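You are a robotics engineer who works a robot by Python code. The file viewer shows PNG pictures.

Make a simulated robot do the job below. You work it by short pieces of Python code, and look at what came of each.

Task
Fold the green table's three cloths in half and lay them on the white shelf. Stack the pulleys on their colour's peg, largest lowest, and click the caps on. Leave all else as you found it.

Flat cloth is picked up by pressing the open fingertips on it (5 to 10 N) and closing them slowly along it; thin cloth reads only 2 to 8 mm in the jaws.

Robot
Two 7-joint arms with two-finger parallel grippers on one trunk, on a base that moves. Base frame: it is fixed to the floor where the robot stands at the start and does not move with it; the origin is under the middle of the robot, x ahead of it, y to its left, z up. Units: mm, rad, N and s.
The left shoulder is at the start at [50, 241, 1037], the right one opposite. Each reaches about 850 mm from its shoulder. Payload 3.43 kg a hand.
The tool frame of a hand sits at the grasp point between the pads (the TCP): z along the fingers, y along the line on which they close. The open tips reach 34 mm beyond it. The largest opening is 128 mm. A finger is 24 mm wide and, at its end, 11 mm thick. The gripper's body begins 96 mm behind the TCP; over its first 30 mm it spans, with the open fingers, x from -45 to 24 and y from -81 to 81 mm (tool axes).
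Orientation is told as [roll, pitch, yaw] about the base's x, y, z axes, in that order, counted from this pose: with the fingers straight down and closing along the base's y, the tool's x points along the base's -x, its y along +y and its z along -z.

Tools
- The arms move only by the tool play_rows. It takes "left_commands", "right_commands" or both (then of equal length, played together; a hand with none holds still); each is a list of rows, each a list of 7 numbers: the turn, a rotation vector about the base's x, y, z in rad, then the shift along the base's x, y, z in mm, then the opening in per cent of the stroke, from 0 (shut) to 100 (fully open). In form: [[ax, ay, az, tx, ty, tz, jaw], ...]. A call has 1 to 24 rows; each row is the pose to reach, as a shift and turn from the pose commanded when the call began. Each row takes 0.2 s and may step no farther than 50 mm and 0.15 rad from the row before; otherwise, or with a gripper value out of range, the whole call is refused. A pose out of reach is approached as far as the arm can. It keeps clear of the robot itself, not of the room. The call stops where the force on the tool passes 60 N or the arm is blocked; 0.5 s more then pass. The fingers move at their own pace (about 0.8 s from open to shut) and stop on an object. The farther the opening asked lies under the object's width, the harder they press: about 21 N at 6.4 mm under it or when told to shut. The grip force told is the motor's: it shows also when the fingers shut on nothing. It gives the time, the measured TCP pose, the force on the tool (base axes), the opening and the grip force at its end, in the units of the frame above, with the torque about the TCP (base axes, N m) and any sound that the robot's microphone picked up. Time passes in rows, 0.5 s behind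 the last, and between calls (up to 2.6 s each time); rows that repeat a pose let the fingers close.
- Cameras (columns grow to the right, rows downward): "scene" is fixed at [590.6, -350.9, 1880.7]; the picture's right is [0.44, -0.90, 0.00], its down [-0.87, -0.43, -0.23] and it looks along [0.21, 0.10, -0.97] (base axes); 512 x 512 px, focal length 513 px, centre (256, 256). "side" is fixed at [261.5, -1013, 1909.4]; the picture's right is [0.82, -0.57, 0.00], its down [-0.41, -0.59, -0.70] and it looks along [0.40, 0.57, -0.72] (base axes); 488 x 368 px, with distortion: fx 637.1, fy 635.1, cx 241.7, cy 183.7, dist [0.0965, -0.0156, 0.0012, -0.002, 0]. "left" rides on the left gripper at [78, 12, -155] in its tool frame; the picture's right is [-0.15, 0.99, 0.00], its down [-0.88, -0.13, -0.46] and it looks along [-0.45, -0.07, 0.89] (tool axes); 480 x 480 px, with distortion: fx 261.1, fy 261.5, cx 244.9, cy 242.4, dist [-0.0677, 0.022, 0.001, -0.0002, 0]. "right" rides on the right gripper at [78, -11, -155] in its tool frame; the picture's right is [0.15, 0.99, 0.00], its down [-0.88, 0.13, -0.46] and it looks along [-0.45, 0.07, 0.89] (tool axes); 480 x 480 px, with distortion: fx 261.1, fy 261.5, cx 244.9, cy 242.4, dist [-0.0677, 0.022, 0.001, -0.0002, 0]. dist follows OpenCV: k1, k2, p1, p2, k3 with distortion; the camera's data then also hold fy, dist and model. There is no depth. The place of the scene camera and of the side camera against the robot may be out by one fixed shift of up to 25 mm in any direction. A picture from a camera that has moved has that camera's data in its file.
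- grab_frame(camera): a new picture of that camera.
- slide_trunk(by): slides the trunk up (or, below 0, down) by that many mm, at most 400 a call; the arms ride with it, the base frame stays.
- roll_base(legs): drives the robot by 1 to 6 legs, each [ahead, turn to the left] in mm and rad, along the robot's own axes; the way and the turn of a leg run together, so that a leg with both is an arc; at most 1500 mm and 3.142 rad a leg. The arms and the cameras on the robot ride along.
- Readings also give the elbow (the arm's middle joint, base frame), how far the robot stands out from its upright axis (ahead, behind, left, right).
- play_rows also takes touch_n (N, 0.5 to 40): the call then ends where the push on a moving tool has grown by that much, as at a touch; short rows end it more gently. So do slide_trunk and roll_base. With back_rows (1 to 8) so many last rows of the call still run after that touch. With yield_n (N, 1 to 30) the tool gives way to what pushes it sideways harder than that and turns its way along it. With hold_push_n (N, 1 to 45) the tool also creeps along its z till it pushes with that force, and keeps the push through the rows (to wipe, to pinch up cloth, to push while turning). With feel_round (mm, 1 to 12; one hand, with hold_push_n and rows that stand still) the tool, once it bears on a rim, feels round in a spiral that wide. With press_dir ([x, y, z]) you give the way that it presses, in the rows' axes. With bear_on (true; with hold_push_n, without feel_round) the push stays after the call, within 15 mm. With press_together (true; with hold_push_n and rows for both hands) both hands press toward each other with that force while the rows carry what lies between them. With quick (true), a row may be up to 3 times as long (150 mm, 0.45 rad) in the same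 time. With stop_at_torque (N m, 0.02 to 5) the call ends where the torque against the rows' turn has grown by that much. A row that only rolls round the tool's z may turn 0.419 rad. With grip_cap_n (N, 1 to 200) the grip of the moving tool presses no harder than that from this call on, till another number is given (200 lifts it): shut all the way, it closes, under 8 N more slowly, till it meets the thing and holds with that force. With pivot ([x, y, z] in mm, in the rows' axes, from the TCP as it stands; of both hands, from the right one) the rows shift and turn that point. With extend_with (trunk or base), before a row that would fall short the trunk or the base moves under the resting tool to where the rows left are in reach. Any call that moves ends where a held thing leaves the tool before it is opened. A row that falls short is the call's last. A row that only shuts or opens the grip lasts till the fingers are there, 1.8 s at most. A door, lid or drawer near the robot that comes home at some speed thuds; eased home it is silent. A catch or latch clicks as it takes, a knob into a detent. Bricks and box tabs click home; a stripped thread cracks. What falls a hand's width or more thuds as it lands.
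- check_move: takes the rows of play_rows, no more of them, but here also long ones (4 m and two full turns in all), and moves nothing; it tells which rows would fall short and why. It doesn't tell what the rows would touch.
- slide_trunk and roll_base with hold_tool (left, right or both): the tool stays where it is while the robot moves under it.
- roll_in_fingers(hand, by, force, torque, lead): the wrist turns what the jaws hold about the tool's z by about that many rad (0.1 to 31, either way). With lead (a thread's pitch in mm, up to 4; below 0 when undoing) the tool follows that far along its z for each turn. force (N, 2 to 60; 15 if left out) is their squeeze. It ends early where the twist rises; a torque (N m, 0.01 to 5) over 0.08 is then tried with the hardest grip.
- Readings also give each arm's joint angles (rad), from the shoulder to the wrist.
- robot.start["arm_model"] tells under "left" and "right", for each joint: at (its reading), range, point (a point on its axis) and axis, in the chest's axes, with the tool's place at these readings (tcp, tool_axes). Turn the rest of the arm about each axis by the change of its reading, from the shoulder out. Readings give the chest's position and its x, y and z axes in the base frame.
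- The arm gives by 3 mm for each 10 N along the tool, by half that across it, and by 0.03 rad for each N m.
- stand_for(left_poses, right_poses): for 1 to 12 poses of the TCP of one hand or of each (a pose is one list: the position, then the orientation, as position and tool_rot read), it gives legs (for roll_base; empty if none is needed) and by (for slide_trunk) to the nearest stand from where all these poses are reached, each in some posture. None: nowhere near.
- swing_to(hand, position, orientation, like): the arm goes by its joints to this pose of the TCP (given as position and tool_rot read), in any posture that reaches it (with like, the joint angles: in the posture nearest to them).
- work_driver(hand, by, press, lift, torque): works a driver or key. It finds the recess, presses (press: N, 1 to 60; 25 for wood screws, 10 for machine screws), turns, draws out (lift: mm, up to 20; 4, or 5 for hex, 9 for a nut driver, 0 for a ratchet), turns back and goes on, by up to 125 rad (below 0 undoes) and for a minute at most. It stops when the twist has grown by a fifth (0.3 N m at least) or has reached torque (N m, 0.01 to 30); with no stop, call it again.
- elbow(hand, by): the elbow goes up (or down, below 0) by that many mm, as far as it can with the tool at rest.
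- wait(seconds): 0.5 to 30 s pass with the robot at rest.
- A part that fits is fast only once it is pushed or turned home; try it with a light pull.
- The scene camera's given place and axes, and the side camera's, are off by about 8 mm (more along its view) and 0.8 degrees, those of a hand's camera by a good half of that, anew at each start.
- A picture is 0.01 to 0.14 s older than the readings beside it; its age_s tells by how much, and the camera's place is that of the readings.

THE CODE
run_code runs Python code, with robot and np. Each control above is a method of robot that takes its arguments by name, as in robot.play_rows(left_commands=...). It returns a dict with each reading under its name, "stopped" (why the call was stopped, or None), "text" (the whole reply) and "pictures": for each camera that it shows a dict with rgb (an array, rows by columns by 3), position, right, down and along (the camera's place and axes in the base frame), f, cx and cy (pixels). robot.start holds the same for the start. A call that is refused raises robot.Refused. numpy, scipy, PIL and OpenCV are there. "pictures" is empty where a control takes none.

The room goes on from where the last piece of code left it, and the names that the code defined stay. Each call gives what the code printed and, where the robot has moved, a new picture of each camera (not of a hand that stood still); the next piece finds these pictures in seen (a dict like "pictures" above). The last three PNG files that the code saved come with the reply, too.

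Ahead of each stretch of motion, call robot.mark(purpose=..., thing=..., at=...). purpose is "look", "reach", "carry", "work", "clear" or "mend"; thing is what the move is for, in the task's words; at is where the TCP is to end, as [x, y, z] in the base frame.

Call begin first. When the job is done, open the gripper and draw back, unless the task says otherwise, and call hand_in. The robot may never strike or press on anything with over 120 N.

Request:
begin()

```text
The code runs in /workdir/runs/start0.
time_s: 0.0
left_position: [522.2, 159.4, 889.3]
left_tool_rot: [0.0, 0.0, 0.0]
left_force: [0.0, 0.0, 0.0]
left_ft_torque: [0.0, 0.0, 0.0]
left_opening: 128.0
left_gripper_force: 0.2
left_joint angles: [1.754, 0.532, -1.567, 1.428, 1.714, -1.688, 0.904]
left_elbow: [323.0, 381.0, 1087.0]
right_position: [229.8, -455.5, 1013.7]
right_tool_rot: [0.0, 0.0, 0.0]
right_force: [0.0, 0.0, 0.0]
right_ft_torque: [0.0, 0.0, 0.0]
right_opening: 128.0
right_gripper_force: 0.1
right_joint angles: [2.014, -0.26, 1.171, 2.047, 0.939, 1.784, 1.194]
right_elbow: [321.0, -179.0, 1174.0]
trunk travel left (down, up): [-208.0, 193.0]
robot x, y, heading: [-2.0, 1.4, -0.002]
stands out: [570.0, 280.0, 440.0, 540.0]
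chest position: [-0.0, -0.0, 1036.7]
chest axes: [[1.0, 0.0, 0.0], [0.0, 1.0, 0.0], [0.0, 0.0, 1.0]]
at 0 s; pictures: scene, right, left, side
```

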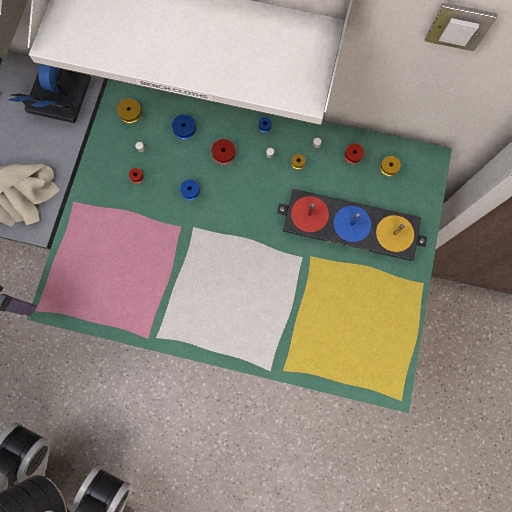

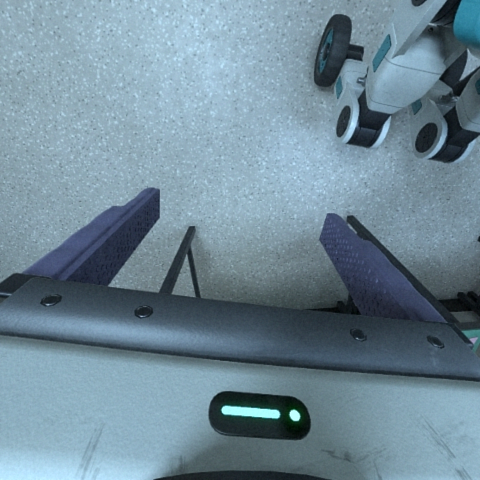

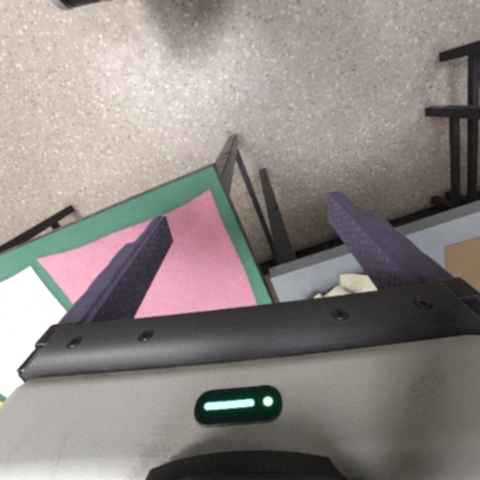

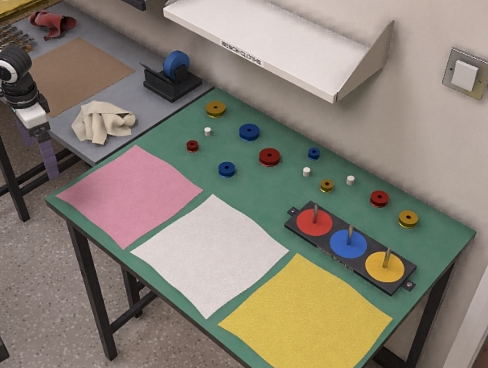

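```python
import numpy as np, cv2
from PIL import Image
st=robot.start
print(st.keys())
for k,v in st['pictures'].items():
    print(k,{a:(b if a!='rgb' else b.shape) for a,b in v.items()})
print(st['arm_model'])
def up(img,name,box=None,s=2):
    im=Image.fromarray(img)
    if box: im=im.crop(box)
    im=im.resize((int(im.width*s),int(im.height*s)),Image.BICUBIC); im.save(name)
up(st['pictures']['scene']['rgb'],'a.png',s=2.5)
up(st['pictures']['side']['rgb'],'b.png',s=3)
```

```text
dict_keys(['stopped', 'text', 'time_s', 'left_position', 'left_tool_rot', 'left_force', 'left_ft_torque', 'left_opening', 'left_gripper_force', 'left_joint angles', 'left_elbow', 'right_position', 'right_tool_rot', 'right_force', 'right_ft_torque', 'right_opening', 'right_gripper_force', 'right_joint angles', 'right_elbow', 'trunk travel left (down, up)', 'robot x, y, heading', 'stands out', 'chest position', 'chest axes', 'pictures', 'arm_model'])
scene {'position': array([ 590.6, -350.9, 1880.7]), 'right': array([ 0.4442, -0.8959,  0.    ]), 'down': array([-0.8719, -0.4323, -0.2302]), 'along': array([ 0.2062,  0.1022, -0.9732]), 'f': 513.2, 'cx': 256.0, 'cy': 256.0, 'age_s': 0.067, 'rgb': (512, 512, 3)}
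right {'position': array([ 152.1, -467.6, 1169.1]), 'right': array([-1.489e-01,  9.888e-01,  2.000e-04]), 'down': array([0.8802, 0.1324, 0.4557]), 'along': array([ 0.4506,  0.0681, -0.8901]), 'f': 261.1, 'cx': 244.9, 'cy': 242.4, 'fy': 261.5, 'dist': array([-0.0677,  0.022 ,  0.001 , -0.0002,  0.    ]), 'model': 'radial', 'age_s': 0.038, 'rgb': (480, 480, 3)}
left {'position': array([ 444.3,  170.4, 1045.6]), 'right': array([ 0.1435,  0.9896, -0.    ]), 'down': array([ 0.881 , -0.1277,  0.4557]), 'along': array([ 0.4509, -0.0655, -0.8902]), 'f': 261.1, 'cx': 244.9, 'cy': 242.4, 'fy': 261.5, 'dist': array([-0.0677,  0.022 ,  0.001 , -0.0002,  0.    ]), 'model': 'radial', 'age_s': 0.044, 'rgb': (480, 480, 3)}
side {'position': array([  261.5, -1013. ,  1909.4]), 'right': array([ 0.8212, -0.5706,  0.    ]), 'down': array([-0.4097, -0.5897, -0.696 ]), 'along': array([ 0.3971,  0.5716, -0.718 ]), 'f': 637.1, 'cx': 241.7, 'cy': 183.7, 'fy': 635.1, 'dist': array([ 0.0965, -0.0156,  0.0012, -0.002 ,  0.    ]), 'model': 'radial', 'age_s': 0.101, 'rgb': (368, 488, 3)}
{'left': {'at': [1.75406, 0.53215, -1.56748, 1.4275, 1.71479, -1.68773, 0.90478], 'range': [[-1.15192, 2.96706], [-0.40143, 2.56563], [-2.56563, 2.56563], [0.03491, 2.51327], [-2.86234, 2.86234], [-2.00713, 2.00713], [-3.00197, 3.00197]], 'point': [[50.0, 176.8, 0.0], [50.0, 241.2, 0.0], [128.8, 288.3, 14.6], [322.6, 381.2, 50.6], [396.9, 318.8, 64.7], [522.2, 159.6, 88.6], [522.2, 159.5, 33.6]], 'axis': [[0.0, -1.0, 0.0], [-0.1823, 0.0, 0.9832], [-0.8473, -0.5074, -0.1571], [0.1839, -0.0028, -0.9829], [-0.6142, 0.7804, -0.1172], [-0.7859, -0.6184, 0.0006], [0.0002, 0.0008, 1.0]], 'slides': [False, False, False, False, False, False, False], 'tcp': [522.2, 159.4, -147.4], 'tool_axes': [[-1.0, -0.0006, 0.0002], [-0.0006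, 1.0, -0.0008], [-0.0002, -0.0008, -1.0]]}, 'right': {'at': [2.01463, -0.26058, 1.17094, 2.04779, 0.93951, 1.78425, 1.19433], 'range': [[-1.15192, 2.96706], [-0.40143, 2.56563], [-2.56563, 2.56563], [0.03491, 2.51327], [-2.86234, 2.86234], [-2.00713, 2.00713], [-3.00197, 3.00197]], 'point': [[50.0, -176.7, 0.0], [50.0, -241.1, 0.0], [131.2, -217.2, 38.6], [321.5, -179.1, 137.7], [303.0, -270.0, 169.6], [229.8, -455.4, 212.9], [229.8, -455.4, 157.9]], 'axis': [[0.0, -1.0, 0.0], [0.4294, 0.0, -0.9031], [0.8727, 0.2576, 0.4149], [0.4861, -0.3761, -0.7889], [-0.3588, -0.909, 0.2123], [0.9302, -0.3671, 0.0], [-0.0002, -0.0005, -1.0]], 'slides': [False, False, False, False, False, False, False], 'tcp': [229.7, -455.5, -23.1], 'tool_axes': [[-1.0, -0.0005, 0.0002], [-0.0005, 1.0, -0.0005], [-0.0002, -0.0005, -1.0]]}}
at 0 s; pictures: a.png, b.png
```

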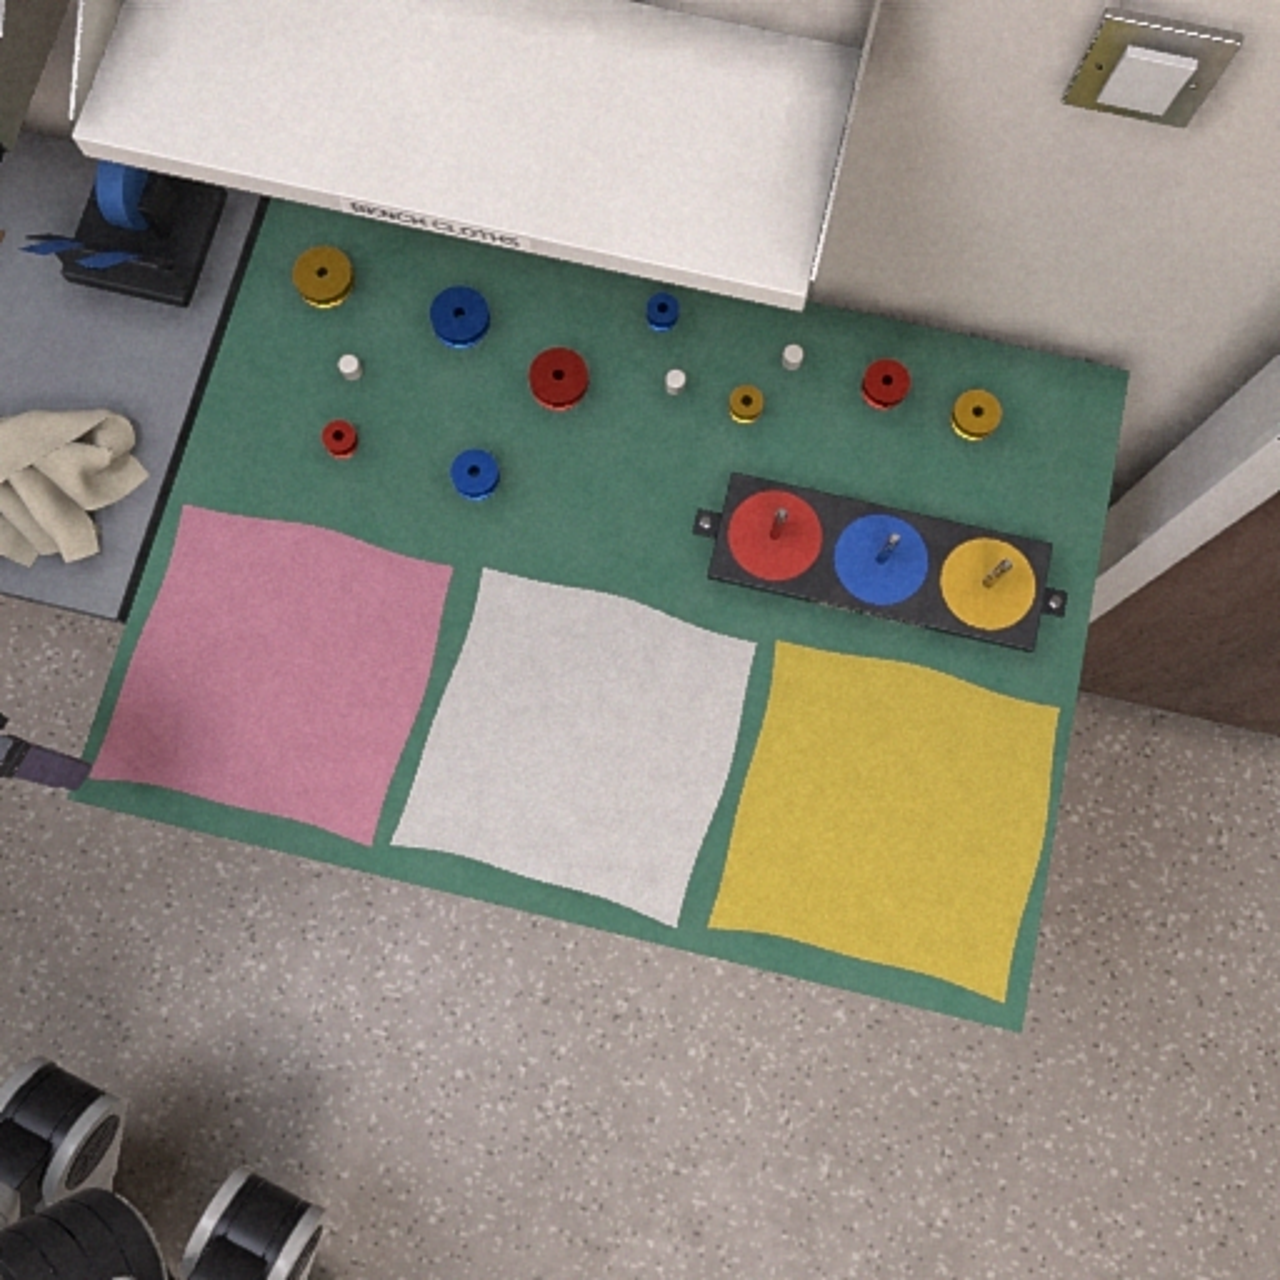

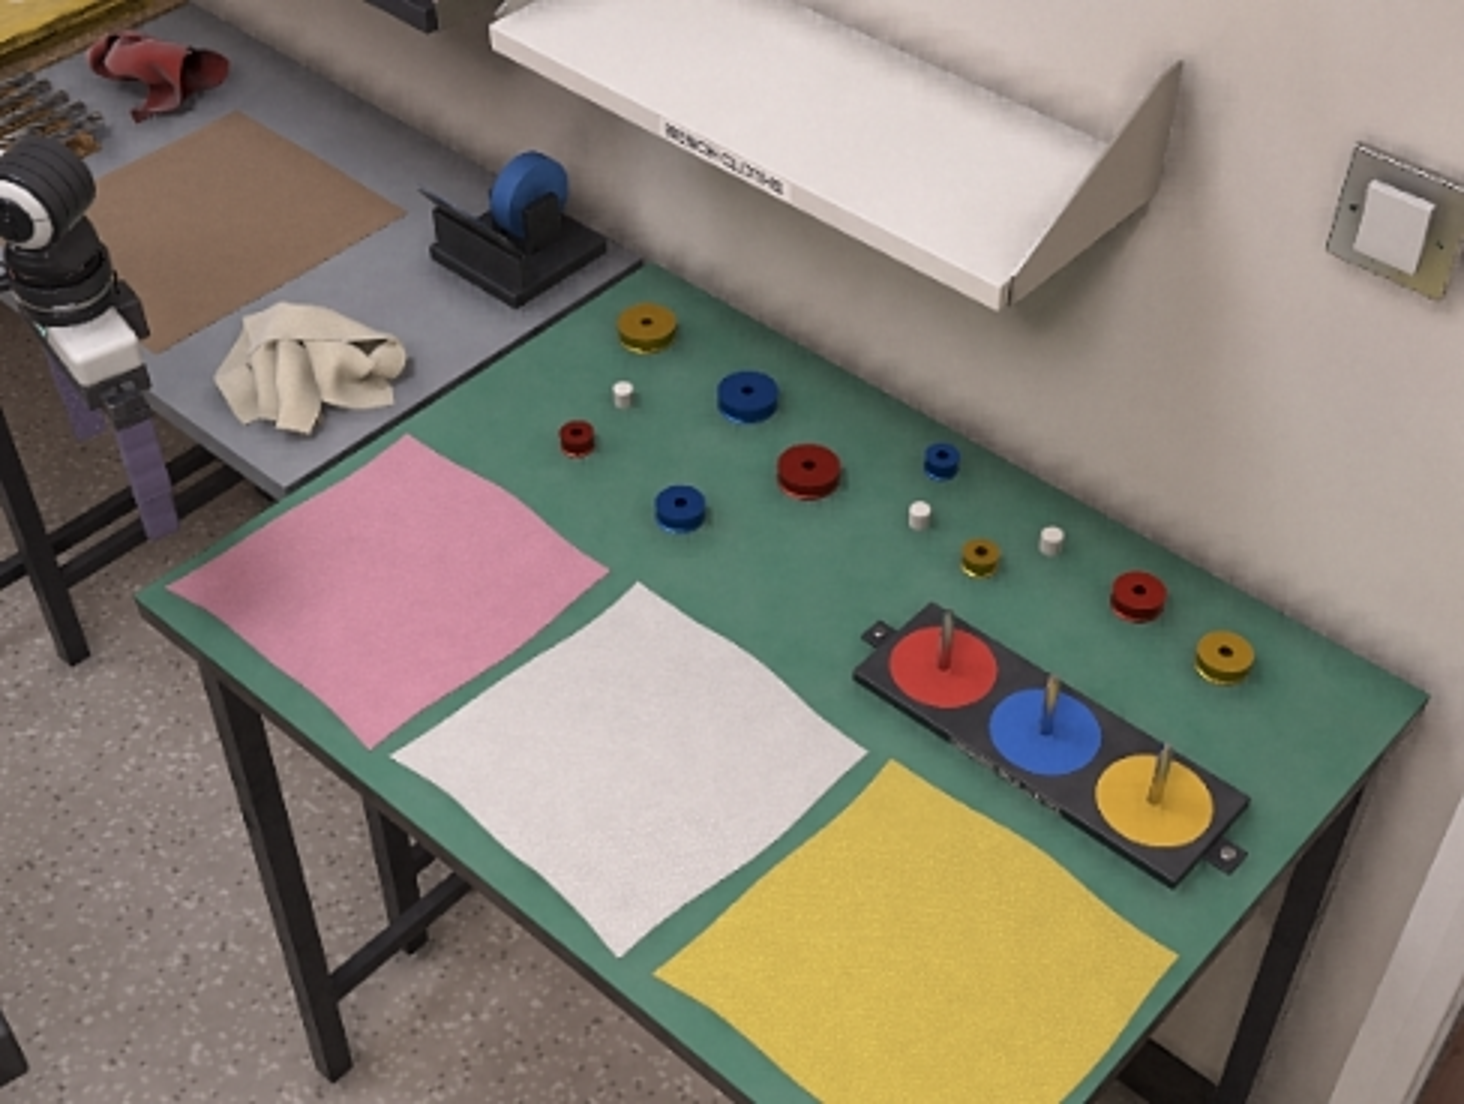

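```python
def avg(cam,n=6):
    ps=[robot.grab_frame(camera=cam) for i in range(n)]
    ps=[p['pictures'][cam] if 'pictures' in p else p for p in ps]
    c=dict(ps[-1]); c['rgb']=np.mean([p['rgb'].astype(float) for p in ps],0).round().astype(np.uint8)
    return c
def ray(c,u,v):
    fy=c.get('fy',c['f'])
    if 'dist' in c:
        K=np.array([[c['f'],0,c['cx']],[0,fy,c['cy']],[0,0,1]])
        x,y=cv2.undistortPointsIter(np.array([[[u,v]]],float),K,np.array(c['dist'],float),None,None,(3,50,1e-9))[0,0]
    else: x,y=(u-c['cx'])/c['f'],(v-c['cy'])/fy
    d=x*np.array(c['right'])+y*np.array(c['down'])+np.array(c['along'])
    return np.array(c['position'],float),d/np.linalg.norm(d)
def proj(c,P):
    P=np.atleast_2d(np.array(P,float))-c['position']
    x=P@c['right']/(P@c['along']); y=P@c['down']/(P@c['along'])
    if 'dist' in c:
        k1,k2,p1,p2,k3=c['dist']; r2=x*x+y*y; k=1+k1*r2+k2*r2**2+k3*r2**3
        x,y=x*k+2*p1*x*y+p2*(r2+2*x*x), y*k+p1*(r2+2*y*y)+2*p2*x*y
    return np.squeeze(np.stack([c['f']*x+c['cx'],c.get('fy',c['f'])*y+c['cy']],-1))
def onz(c,u,v,z):
    o,d=ray(c,u,v); return o+d*(z-o[2])/d[2]
def tri(*obs):
    A=np.zeros((3,3));b=np.zeros(3);rs=[ray(*o) for o in obs]
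    for o,d in rs:
        M=np.eye(3)-np.outer(d,d);A+=M;b+=M@o
    p=np.linalg.solve(A,b)
    return p,[round(float(np.linalg.norm(np.cross(p-o,d))),1) for o,d in rs]
np.set_printoptions(precision=1,suppress=True,linewidth=160)
S0=avg('scene',8);D0=avg('side',8);L0=avg('left',4)
pts={'tabNL':((72,798),(137,598)),'tabFR':((1129,372),(1428,697)),
'pNL':((90,778),(167,587)),'pNR':((373,846),(371,749)),'pFR':((452,567),(610,571)),'pFL':((183,505),(407,434)),
'wNL':((390,844),(390,756)),'wNR':((678,927),(620,958)),'wFR':((756,643),(868,752)),'wFL':((483,568),(638,582)),
'yNL':((709,927),(653,973)),'yFR':((1059,709),(1179,957)),'yFL':((777,640),(891,759)),
'YL':((322,272),(646,322)),'BL':((459,312),(747,391)),'RL':((558,375),(808,465)),'BS':((662,308),(941,455)),'YS':((746,401),(981,551)),'RM':((887,383),(1138,590)),'YM':((978,411),(1225,651)),'RS':((338,436),(576,432)),'BM':((474,471),(680,502)),
'c1':((349,363),(623,388)),'c2':((676,378),(919,509)),'c3':((793,353),(1051,534)),
'pegR':((781,513),(948,613)),'pegB':((894,539),(1053,677)),'pegY':((1006,565),(1167,747)),
'scrL':((706,521),(878,632)),'scrR':((1055,601),(1228,853)),
'shNL':((75,135),(492,26)),'shNR':((806,294),(1000,290)),'shFR':((862,50),(1110,146))}
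P0={}
for k,(a,b) in pts.items():
    p,e=tri((S0,a[0]/2.5-.5,a[1]/2.5-.5),(D0,b[0]/3-.5,b[1]/3-.5)); P0[k]=p; print(k,p,e)
up(S0['rgb'],'a.png',box=(240,100,460,280),s=6)
up(D0['rgb'],'b.png',box=(270,130,440,310),s=7)
up(L0['rgb'],'c.png',s=2.5)
```

```text
tabNL [479.9 160.9 732.4] [1.2, 1.2]
tabFR [1269.8 -530.   747.2] [4.3, 4.3]
pNL [503.3 153.1 738.4] [1.8, 1.8]
pNR [ 561.5 -102.7  744.3] [0.1, 0.1]
pFR [817.5 -41.4 736.7] [1.0, 1.0]
pFL [761.  217.  729.3] [0.3, 0.3]
wNL [ 570.2 -115.1  742.1] [0.6, 0.6]
wNR [ 617.2 -372.3  750.1] [0.8, 0.8]
wFR [ 874.2 -325.1  745.7] [1.9, 1.9]
wFL [828.6 -68.4 740. ] [1.1, 1.1]
yNL [ 629.  -396.2  751.4] [0.7, 0.7]
yFR [ 938.1 -593.4  751.7] [1.8, 1.8]
yFL [ 884.7 -340.8  746.1] [2.3, 2.3]
YL [1023.3  214.6  741.8] [2.8, 2.8]
BL [1042.7   72.8  746.1] [3.3, 3.3]
RL [1024.6  -45.1  752.8] [2.8, 2.8]
BS [1129.3 -103.   754.1] [3.8, 3.8]
YS [1077.6 -217.1  758.1] [2.7, 2.7]
RM [1149.5 -328.6  764.6] [3.0, 3.0]
YM [1161.1 -415.8  764. ] [3.7, 3.7]
RS [880.5 113.2 747.8] [1.4, 1.4]
BM [904.8 -19.5 752.6] [1.8, 1.8]
c1 [949.9 141.7 745.9] [2.3, 2.3]
c2 [1068.9 -147.2  756.5] [3.9, 3.9]
c3 [1140.1 -235.8  758.7] [4.0, 4.0]
pegR [ 969.8 -296.5  819.6] [2.5, 2.5]
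pegB [ 989.7 -393.9  824.5] [2.7, 2.7]
pegY [1011.5 -489.6  825. ] [1.9, 1.9]
scrL [ 956.8 -233.6  748. ] [3.3, 3.3]
scrR [1027.5 -551.6  755.2] [2.2, 2.2]
shNL [ 914.2  262.8 1071.1] [1.5, 1.5]
shNR [1020.5 -258.7 1087.6] [4.5, 4.5]
shFR [1158.  -221.6 1138.7] [15.2, 15.2]
at 0 s; pictures: a.png, b.png, c.png
```

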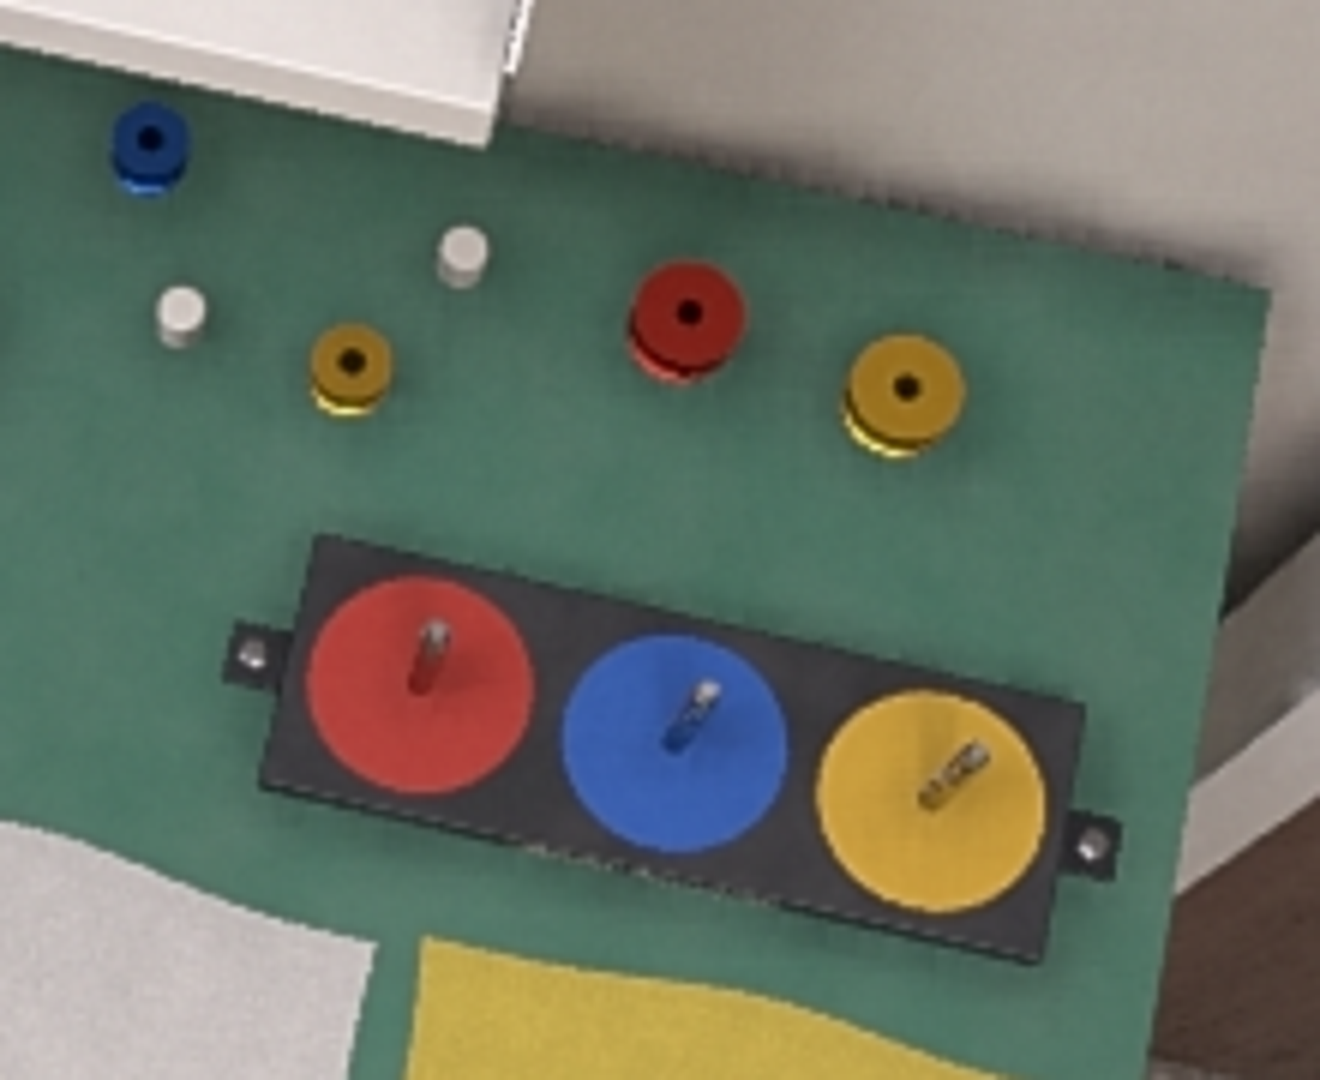

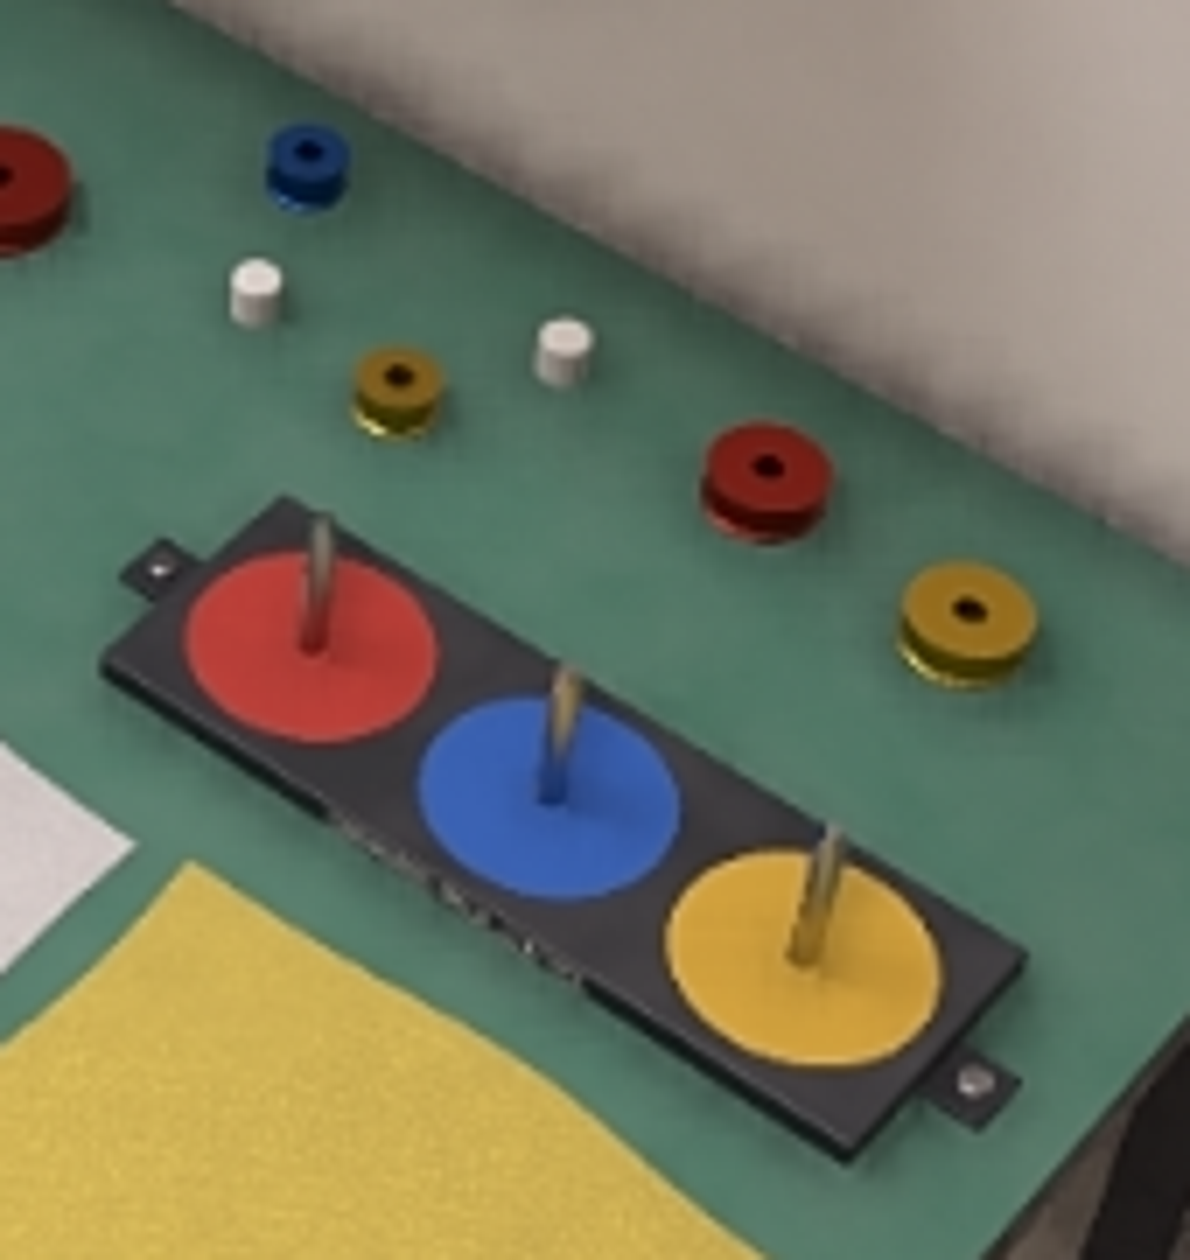

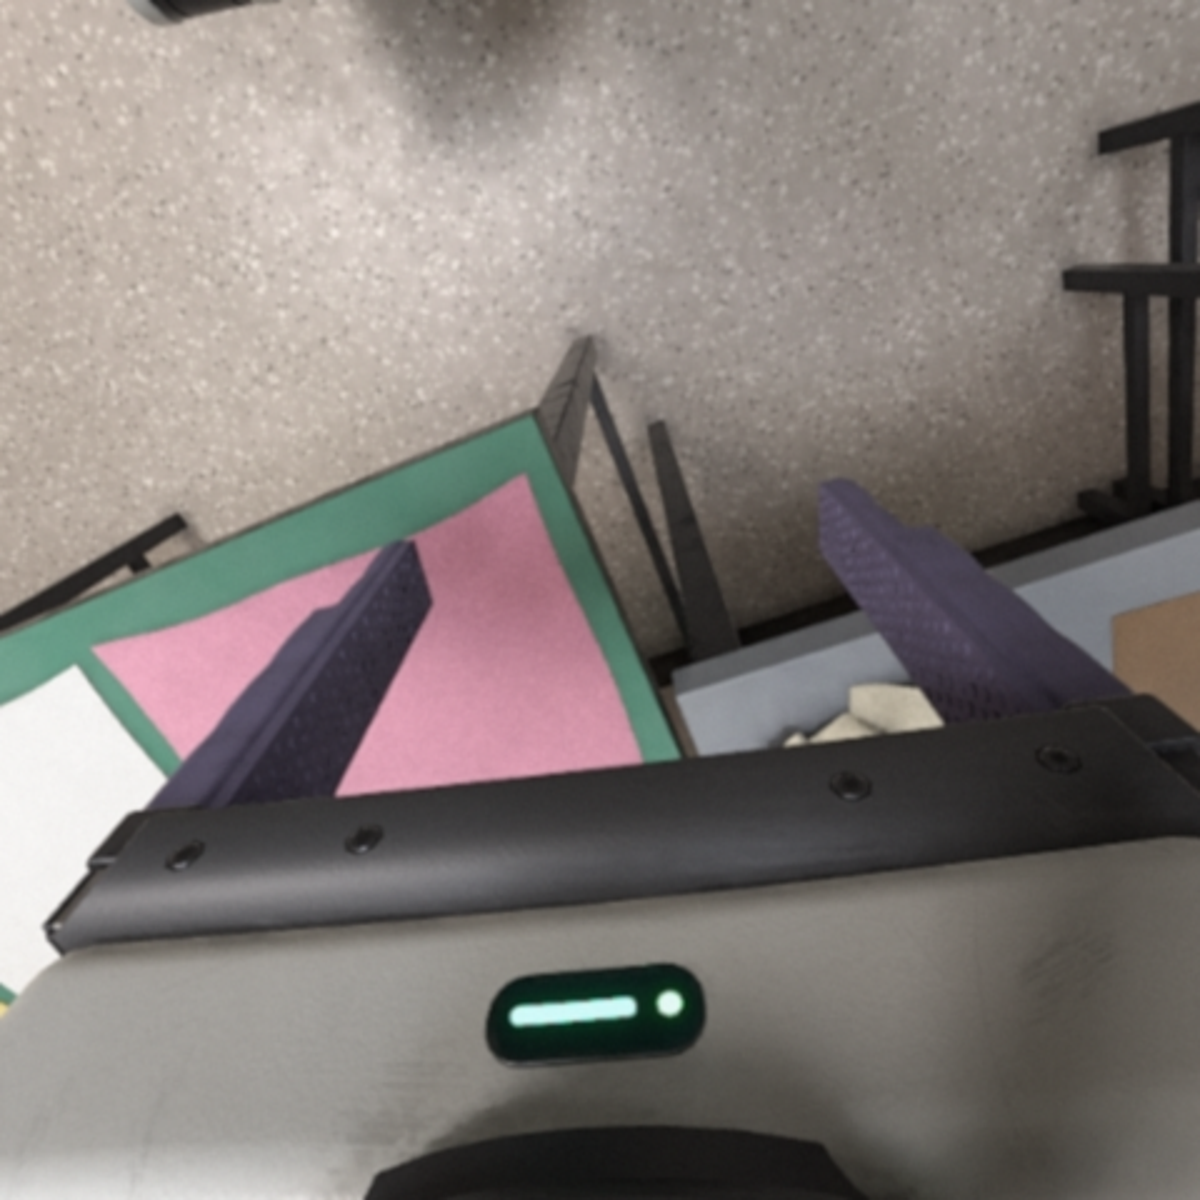

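```python
from scipy.optimize import least_squares
from scipy.spatial.transform import Rotation as Rot
def adj(c,x):
    R=Rot.from_rotvec(x[:3]).as_matrix(); d=dict(c)
    for k in('right','down','along'): d[k]=R@np.array(c[k])
    d['position']=np.array(c['position'])+x[3:6]; return d
lobs={'tabNL':(534,412),'pNL':(527,473),'pNR':(91,648),'wNL':(77,665)}
flat=['tabNL','tabFR','pNL','pNR','pFR','pFL','wNL','wNR','wFR','wFL','yNL','yFR','yFL']
pul=['YL','BL','RL','BS','YS','RM','YM','RS','BM']
names=[k for k in pts if k!='shFR']
def res(x):
    cs,cd,cl=adj(S0,x[0:6]),adj(D0,x[6:12]),adj(L0,x[12:18]); zt,zp=x[18],x[19]; sh=x[20:23]
    P=dict(zip(names,x[23:].reshape(-1,3))); r=[]
    for k in names:
        a,b=pts[k]
        r+=list((proj(cs,P[k])-(np.array(a)/2.5-.5))/.4); r+=list((proj(cd,P[k])-(np.array(b)/3-.5))/.4)
        if k in lobs: r+=list((proj(cl,P[k])-(np.array(lobs[k])/2.5-.5))/.6)
        if k in flat: r.append((P[k][2]-zt-(0 if 'tab' in k else 1.5))/.5)
        if k in pul: r.append((P[k][2]-zp)/1)
    r.append((P['shNL'][2]-P['shNR'][2])/1)
    r+=list(x[0:3]/.009)+list((x[3:6]-sh)/6)+list(x[6:9]/.009)+list((x[9:12]-sh)/6)+list(x[12:15]/.005)+list(x[15:18]/3)+list(sh/12)
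    return np.array(r)
x0=np.r_[np.zeros(18),740,755,0,0,0,np.concatenate([P0[k] for k in names])]
s=least_squares(res,x0); x=s.x
print(s.cost,np.round(x[:23],3).tolist())
P1=dict(zip(names,x[23:].reshape(-1,3)))
XS,XD=x[0:6].copy(),x[6:12].copy()
cs,cd=adj(S0,XS),adj(D0,XD)
zt=x[18]
P1['tabNR']=onz(cs,1023/2.5-.5,1031/2.5-.5,zt); P1['yNR']=onz(cs,1005/2.5-.5,1003/2.5-.5,zt+1.5)
P1['tabFL']=onz(cd,645/3-.5,264/3-.5,zt)
P1['shFR']=onz(cs,862/2.5-.5,50/2.5-.5,P1['shNR'][2])
e=P1['tabNL']-P1['tabNR']; TH=np.arctan2(-e[0],e[1]); print('heading',TH)
U=np.array([np.cos(TH),np.sin(TH),0]);V=np.array([-np.sin(TH),np.cos(TH),0]);Z=np.array([0,0,1.])
O=(P1['tabNL']+P1['tabNR'])/2;O[2]=0
def T(p): p=np.array(p)-O; return np.array([p@U,p@V,p[2]])
def W(u,v,z): return O+u*U+v*V+z*Z
for k in P1: print(k,P1[k],T(P1[k]))
print('robot',T([0,0,0]),O)
R0=avg('right',4); up(R0['rgb'],'a.png',box=(280,0,480,200),s=5)
```

```text
15.321056974957877 [-0.007, -0.002, 0.0, 6.372, -3.236, -13.403, 0.005, -0.006, -0.002, 5.356, -5.393, -7.428, -0.002, -0.0, -0.0, -0.326, 0.24, 0.579, 764.979, 782.674, 5.212, -3.835, -9.258]
heading 0.22739816967226095
tabNL [490.7 129.  764.6] [  0.  412.7 764.6]
tabFR [1265.  -538.1  765. ] [ 604.  -411.8  765. ]
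pNL [514.3 122.4 766.9] [ 21.5 400.9 766.9]
pNR [ 570.5 -121.4  766.4] [ 21.3 150.7 766.4]
pFR [817.9 -65.1 766.4] [275.  149.8 766.4]
pFL [761.3 179.5 766.5] [275.  400.8 766.5]
wNL [ 578.8 -134.3  766.4] [ 26.5 136.3 766.4]
wNR [ 625.2 -382.8  766.5] [  15.7 -116.3  766.5]
wFR [ 875.7 -337.6  766.5] [ 269.9 -128.8  766.5]
wFL [829.5 -89.9 766.5] [280.8 123.  766.5]
yNL [ 637.  -405.9  766.6] [  22.  -141.5  766.6]
yFR [ 940.5 -599.7  766.5] [ 273.9 -398.7  766.5]
yFL [ 886.1 -352.9  766.5] [ 276.6 -146.   766.5]
YL [1011.9  174.5  782.7] [518.1 339.5 782.7]
BL [1032.9   41.4  782.5] [508.5 205.1 782.5]
RL [1018.3  -69.   782.7] [469.4 100.8 782.7]
BS [1120.7 -124.4  782.6] [556.7  23.8 782.6]
YS [1072.5 -233.7  782.6] [485.  -71.8 782.6]
RM [1146.  -340.7  783.1] [ 532.6 -192.7  783.1]
YM [1157.3 -426.1  782.7] [ 524.3 -278.5  782.7]
RS [876.9  81.  782.7] [365.5 278.8 782.7]
BM [902.2 -44.3 782.6] [361.8 151.1 782.6]
c1 [943.2 107.2 782.7] [435.9 289.4 782.7]
c2 [1063.2 -166.4  782.7] [491.2  -4.2 782.7]
c3 [1134.  -251.6  782.3] [ 540.9 -103.2  782.3]
pegR [ 969.  -309.6  838.5] [ 367.2 -122.5  838.5]
pegB [ 989.6 -404.2  841. ] [ 365.9 -219.3  841. ]
pegY [1012.  -497.7  839.4] [ 366.6 -315.4  839.4]
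scrL [ 955.5 -249.2  771.3] [367.6 -60.6 771.3]
scrR [1027.8 -558.9  770.9] [ 368.2 -378.6  770.9]
shNL [ 904.7  218.5 1100.8] [ 423.5  406.6 1100.8]
shNR [1018.1 -271.8 1100.4] [ 423.5  -96.7 1100.4]
tabNR [ 676.8 -675.1  765. ] [  -0.  -412.7  765. ]
yNR [ 690.6 -652.7  766.5] [  18.5 -394.   766.5]
tabFL [1072.4  269.8  765. ] [598.4 418.7 765. ]
shFR [1203.7 -229.2 1100.4] [ 613.9  -97.  1100.4]
robot [-507.1  397.6    0. ] [ 583.7 -273.     0. ]
at 0 s; pictures: a.png
```

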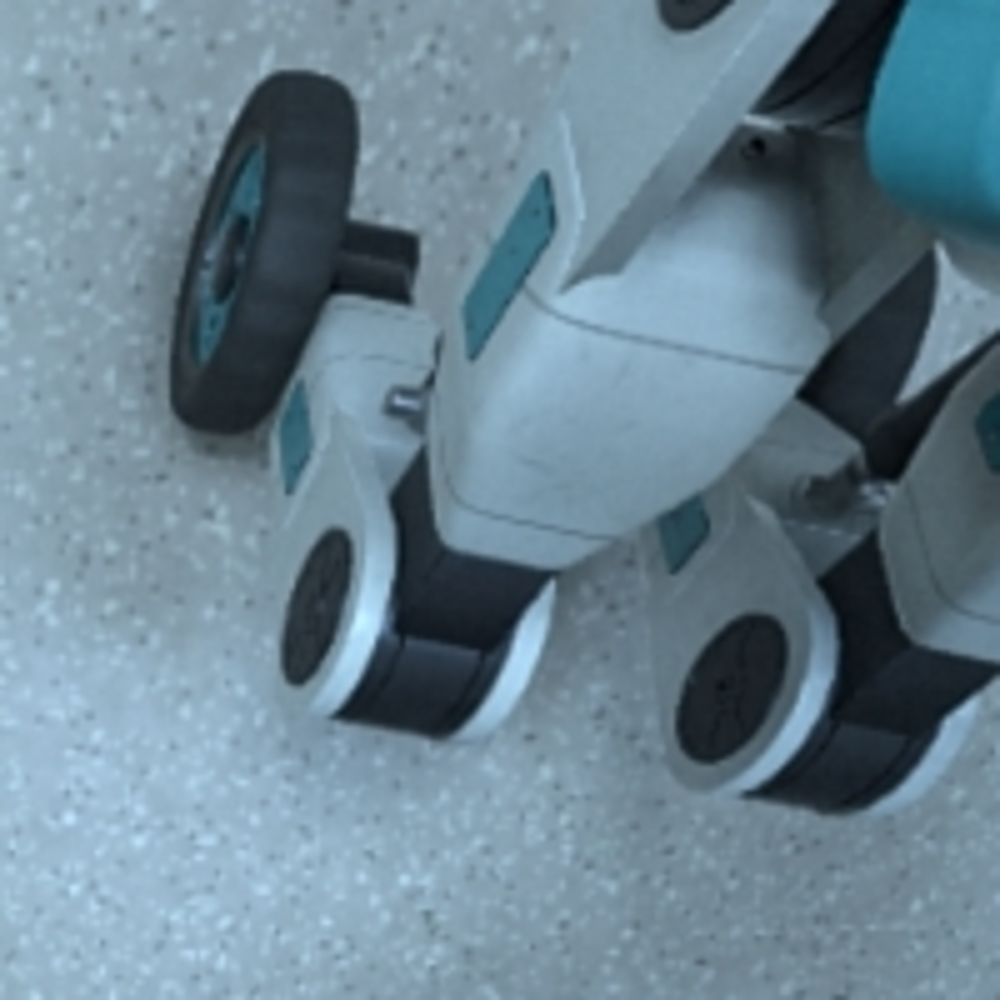

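```python
print('kneeR',tri((cs,102,493),(R0,365,128)),'kneeL',tri((cs,22,453),(R0,447,143)))
R00=np.diag([-1.,1,-1])
def Rof(rpy): return Rot.from_euler('xyz',rpy).as_matrix()@R00
def rpy_of(R): return Rot.from_matrix(R@R00.T).as_euler('xyz')
def rv(a,t): return Rot.from_rotvec(np.array(a,float)*t).as_matrix()
AM=st['arm_model']
def fk(h,q):
    m=AM[h];R=np.eye(3);t=np.zeros(3);js=[]
    for i in range(7):
        p=np.array(m['point'][i]);js.append(R@p+t)
        a=np.array(m['axis'][i]);Ri=rv(a/np.linalg.norm(a),q[i]-m['at'][i])
        t=t+R@(p-Ri@p);R=R@Ri
    return R@np.array(m['tcp'])+t,R@np.array(m['tool_axes']).T,js
def ik(h,p,R,base,q0=None,n=6,seed=0):
    # base=(x,y,heading,chest z)
    Rb=rv(Z,base[2]);pc=Rb.T@(np.array(p)-np.array([base[0],base[1],base[3]]));Rc=Rb.T@R
    lo,hi=np.array(AM[h]['range']).T;rng=np.random.default_rng(seed);out=[]
    for i in range(n):
        qs=np.clip(q0 if(q0 is not None and i==0) else (AM[h]['at'] if i==0 else rng.uniform(lo,hi)),lo+.06,hi-.06)
        def f(q):
            a,b,_=fk(h,q);return np.r_[(a-pc)/100,Rot.from_matrix(b@Rc.T).as_rotvec()*2,.004*(q-qs)]
        s=least_squares(f,qs,bounds=(lo+.05,hi-.05),max_nfev=40)
        out.append((np.linalg.norm(s.fun[:6])*100,s.x))
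    return out
for h in('left','right'):
    _,_,js=fk(h,AM[h]['at']);print(h,np.linalg.norm(js[3]-js[1]),np.linalg.norm(js[5]-js[3]))
    print(fk(h,np.zeros(7)))
def Rt(yaw=0,tilt=0,spin=0):
    # fingers down, spun about own axis, tilted forward along table direction yaw
    return rv(Z,TH+yaw)@rv([0,1,0],-tilt)@rv(Z,spin)@R00
print(Rt(0,.5)[:,2],Rt(0,0,-np.pi/2)[:,0])
def pose(p,R): return [float(a) for a in np.r_[p,rpy_of(R)]]
hp=np.pi/2
Lp=[pose(W(148,v,799),Rt(0,0,-hp)) for v in(378,108,-168)]+[pose(W(540,175,1260),Rt(0,1.05,-hp))]
Rp=[pose(W(148,v,799),Rt(0,0,hp)) for v in(173,-100,-374)]+[pose(W(540,-30,1260),Rt(0,1.05,hp))]
for idx in([0,3],[1,3],[2,3],[0,1,2,3]):
    r=robot.stand_for(left_poses=[Lp[i] for i in idx],right_poses=[Rp[i] for i in idx]);print(idx,r and r.get('text'))
```

```text
kneeR (array([ 143. , -126.5,  378.2]), [3.0, 3.0]) kneeL (array([140.9, 111.8, 403.2]), [3.5, 3.5])
left 310.5980038570757 300.65049476094333
(array([  50.1,  241.2, -845.9]), array([[-1.,  0., -0.],
       [ 0.,  1., -0.],
       [ 0., -0., -1.]]), [array([ 50. , 176.8,   0. ]), array([ 50. , 241.2,   0. ]), array([ 50. , 241.1, -93. ]), array([  70. ,  241.1, -309.9]), array([  50. ,  241.1, -405.9]), array([  50. ,  241.2, -609.9]), array([  50. ,  241.1, -664.9])])
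right 310.6727216863431 300.67527334318663
(array([  49.9, -241.2, -846. ]), array([[-1.,  0., -0.],
       [ 0.,  1., -0.],
       [ 0., -0., -1.]]), [array([  50. , -176.7,    0. ]), array([  50. , -241.1,    0. ]), array([  50. , -241.2,  -93. ]), array([  70. , -241.2, -310. ]), array([  50. , -241.2, -406.1]), array([  50. , -241.2, -610. ]), array([  50. , -241.2, -665. ])])
[ 0.5  0.1 -0.9] [-0.2  1.   0. ]
[0, 3] legs: [[0.0, -0.588], [540.8, 0.0], [0.0, 0.85]]
by: 100.0
[1, 3] legs: [[0.0, -0.588], [540.8, 0.0], [0.0, 0.85]]
by: 100.0
[2, 3] legs: [[0.0, -0.695], [585.8, 0.0], [0.0, 0.956]]
by: 100.0
[0, 1, 2, 3] legs: None
by: None
at 0 s; pictures: scene, side
```

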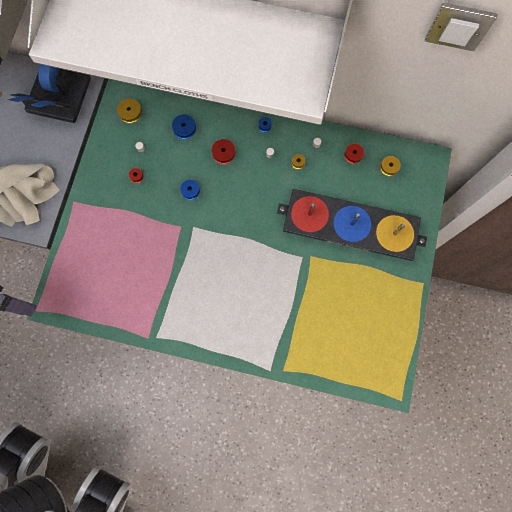

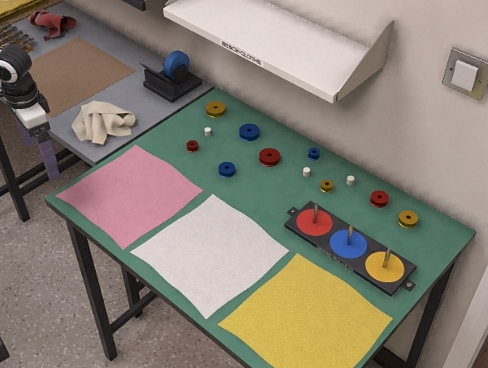

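```python
def B(u,v,h,z): p=W(u,v,0); return (p[0],p[1],TH+h,z)
def best(h,p,R,b,n=3):
    o=ik(h,p,R,b,n=n); o.sort(key=lambda a:a[0]); return o[0]
import time
t0=time.time()
cl={'pink':(378,173),'white':(108,-100),'yel':(-168,-374)}
for u0,v0,zc in[(-170,0,1137),(-170,30,1137)]:
  for hd in(-.3,0,.3):
    b=B(u0,v0,hd,zc);row=[]
    for k,(vl,vr) in cl.items():
        row.append((k,round(best('left',W(148,vl,799),Rt(0,0,-hp),b)[0]),round(best('right',W(148,vr,799),Rt(0,0,hp),b)[0])))
    for vc in(70,150):
        row.append(('sh',vc,round(best('left',W(540,vc+103,1260),Rt(0,1.05,-hp),b)[0]),round(best('right',W(540,vc-103,1260),Rt(0,1.05,hp),b)[0])))
    print(u0,v0,zc,hd,row)
print(time.time()-t0)
```

```text
-170 0 1137 -0.3 [('pink', 0, 52), ('white', 0, 0), ('yel', 0, 0), ('sh', 70, 0, 14), ('sh', 150, 0, 48)]
-170 0 1137 0 [('pink', 0, 37), ('white', 0, 22), ('yel', 0, 0), ('sh', 70, 0, 0), ('sh', 150, 0, 0)]
-170 0 1137 0.3 [('pink', 0, 22), ('white', 0, 51), ('yel', 48, 0), ('sh', 70, 0, 0), ('sh', 150, 0, 0)]
-170 30 1137 -0.3 [('pink', 0, 33), ('white', 0, 0), ('yel', 0, 0), ('sh', 70, 0, 4), ('sh', 150, 0, 34)]
-170 30 1137 0 [('pink', 0, 30), ('white', 0, 21), ('yel', 8, 0), ('sh', 70, 0, 0), ('sh', 150, 0, 0)]
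-170 30 1137 0.3 [('pink', 0, 17), ('white', 0, 2), ('yel', 67, 0), ('sh', 70, 0, 0), ('sh', 150, 0, 0)]
7.145330429077148
at 0 s; pictures: none, as the robot has not moved
```

```python
def show(h,p,R,b,n=10):
    o=ik(h,p,R,b,n=n); o.sort(key=lambda a:a[0]); seenk=set()
    for e,q in o:
        key=(q[5]>0,round(e/8),round(q[6]/1.5))
        if key in seenk or e>o[0][0]+10: continue
        seenk.add(key)
        el=rv(Z,b[2])@fk(h,q)[2][3]+np.array([b[0],b[1],b[3]])
        print('   ',h,round(e),np.round(q,2).tolist(),'elb',T(el))
b=B(-170,10,0,1100)
for k,(vl,vr) in cl.items():
    print(k);show('left',W(148,vl,799),Rt(0,0,-hp),b);show('right',W(148,vr,799),Rt(0,0,hp),b)
print('shelf');show('left',W(540,200,1260),Rt(0,1.05,-hp),b);show('right',W(540,0,1260),Rt(0,1.05,hp),b)
show('left',W(460,200,1130),Rt(0,1.05,-hp),b);show('right',W(460,0,1130),Rt(0,1.05,hp),b)
```

```text
pink
    left 0 [-0.86, 1.66, 0.58, 2.23, -1.7, 1.31, 2.31] elb [ -79.1  558.8 1113.3]
    left 0 [1.54, 1.52, -1.79, 2.23, 1.42, -1.38, -0.84] elb [ -84.1  559.7 1094.7]
    left 0 [-0.01, 1.17, -0.03, 2.23, -1.92, 1.78, 2.2] elb [-101.2  536.2  977.9]
    left 0 [2.24, -0.2, 2.52, 2.23, 1.33, 0.61, -0.01] elb [ 129.6  202.3 1278.2]
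    right 0 [1.11, -0.3, -1.37, 1.42, 1.07, -1.81, 0.04] elb [ 141.6 -121.3  973.6]
    right 6 [1.56, -0.29, -1.77, 1.45, -1.57, 1.37, -2.95] elb [ 171.  -122.6 1093.9]
white
    left 0 [1.54, 0.58, -1.78, 2.21, 1.41, -1.41, 0.07] elb [ 150.   404.2 1087.1]
    left 8 [2.01, 0.36, -2.25, 2.24, -1.57, 0.93, -2.95] elb [ 153.   346.2 1213.7]
    right 0 [1.2, 0.63, -1.44, 2.23, 1.28, -1.68, -0.01] elb [ 125.1 -398.6 1008.4]
    right 8 [0.82, 0.55, -1.05, 2.22, -2.04, 1.96, 2.95] elb [  87.1 -379.3  922. ]
    right 10 [2.07, 0.35, -2.33, 2.26, -1.57, 0.87, -2.95] elb [ 146.4 -325.2 1229.2]
yel
    left 0 [1.5, -0.34, -1.72, 1.35, 1.53, -1.44, 0.12] elb [ 164.7  129.4 1076.4]
    left 8 [1.56, -0.34, -1.77, 1.39, -1.57, 1.37, -2.95] elb [ 165.6  129.4 1093.1]
    right 0 [-0.83, 1.6, 0.58, 2.21, -1.71, 1.35, 2.24] elb [ -93.1 -540.6 1101.9]
    right 0 [0.92, 1.55, -1.15, 2.21, 1.42, -1.39, -0.9] elb [ -95.7 -540.7 1091.7]
    right 0 [2.04, -0.35, 2.29, 2.21, 1.49, 0.89, -0.09] elb [ 150.3 -138.6 1222.1]
shelf
    left 0 [1.61, 0.14, -0.42, 1.14, -2.81, 1.62, 1.88] elb [ 187.1  286.  1130.3]
    left 0 [2.56, 0.24, -2.52, 1.14, -1.1, 0.7, 2.27] elb [  59.3  314.9 1345.5]
    left 0 [2.11, 0.46, -1.55, 1.14, 1.22, -1.2, -0.84] elb [ 126.1  371.7 1246.2]
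    right 0 [2.45, -0.2, -2.52, 0.76, -0.94, 0.85, 2.38] elb [  85.2 -157.1 1321.2]
    right 0 [1.85, -0.14, -0.85, 0.76, -2.64, 1.45, 2.23] elb [ 169.6 -174.4 1197.1]
    left 0 [-0.79, 2.46, 1.04, 1.82, -2.01, 0.98, 2.91] elb [  66.3  432.8 1269.7]
    left 0 [1.95, 0.76, -1.58, 1.82, 0.97, -1.25, -0.41] elb [ 100.5  451.1 1188.7]
    left 0 [1.35, 0.56, -0.77, 1.82, 0.6, -1.63, -0.79] elb [ 146.9  403.3 1054. ]
    right 0 [1.43, 0.05, -0.9, 1.55, -2.81, 1.74, 2.48] elb [ 189.  -232.  1068.1]
    right 8 [2.65, -0.13, -2.52, 1.59, -1.61, 0.62, -2.95] elb [  39.9 -178.3 1361.1]
at 0 s; pictures: none, as the robot has not moved
```

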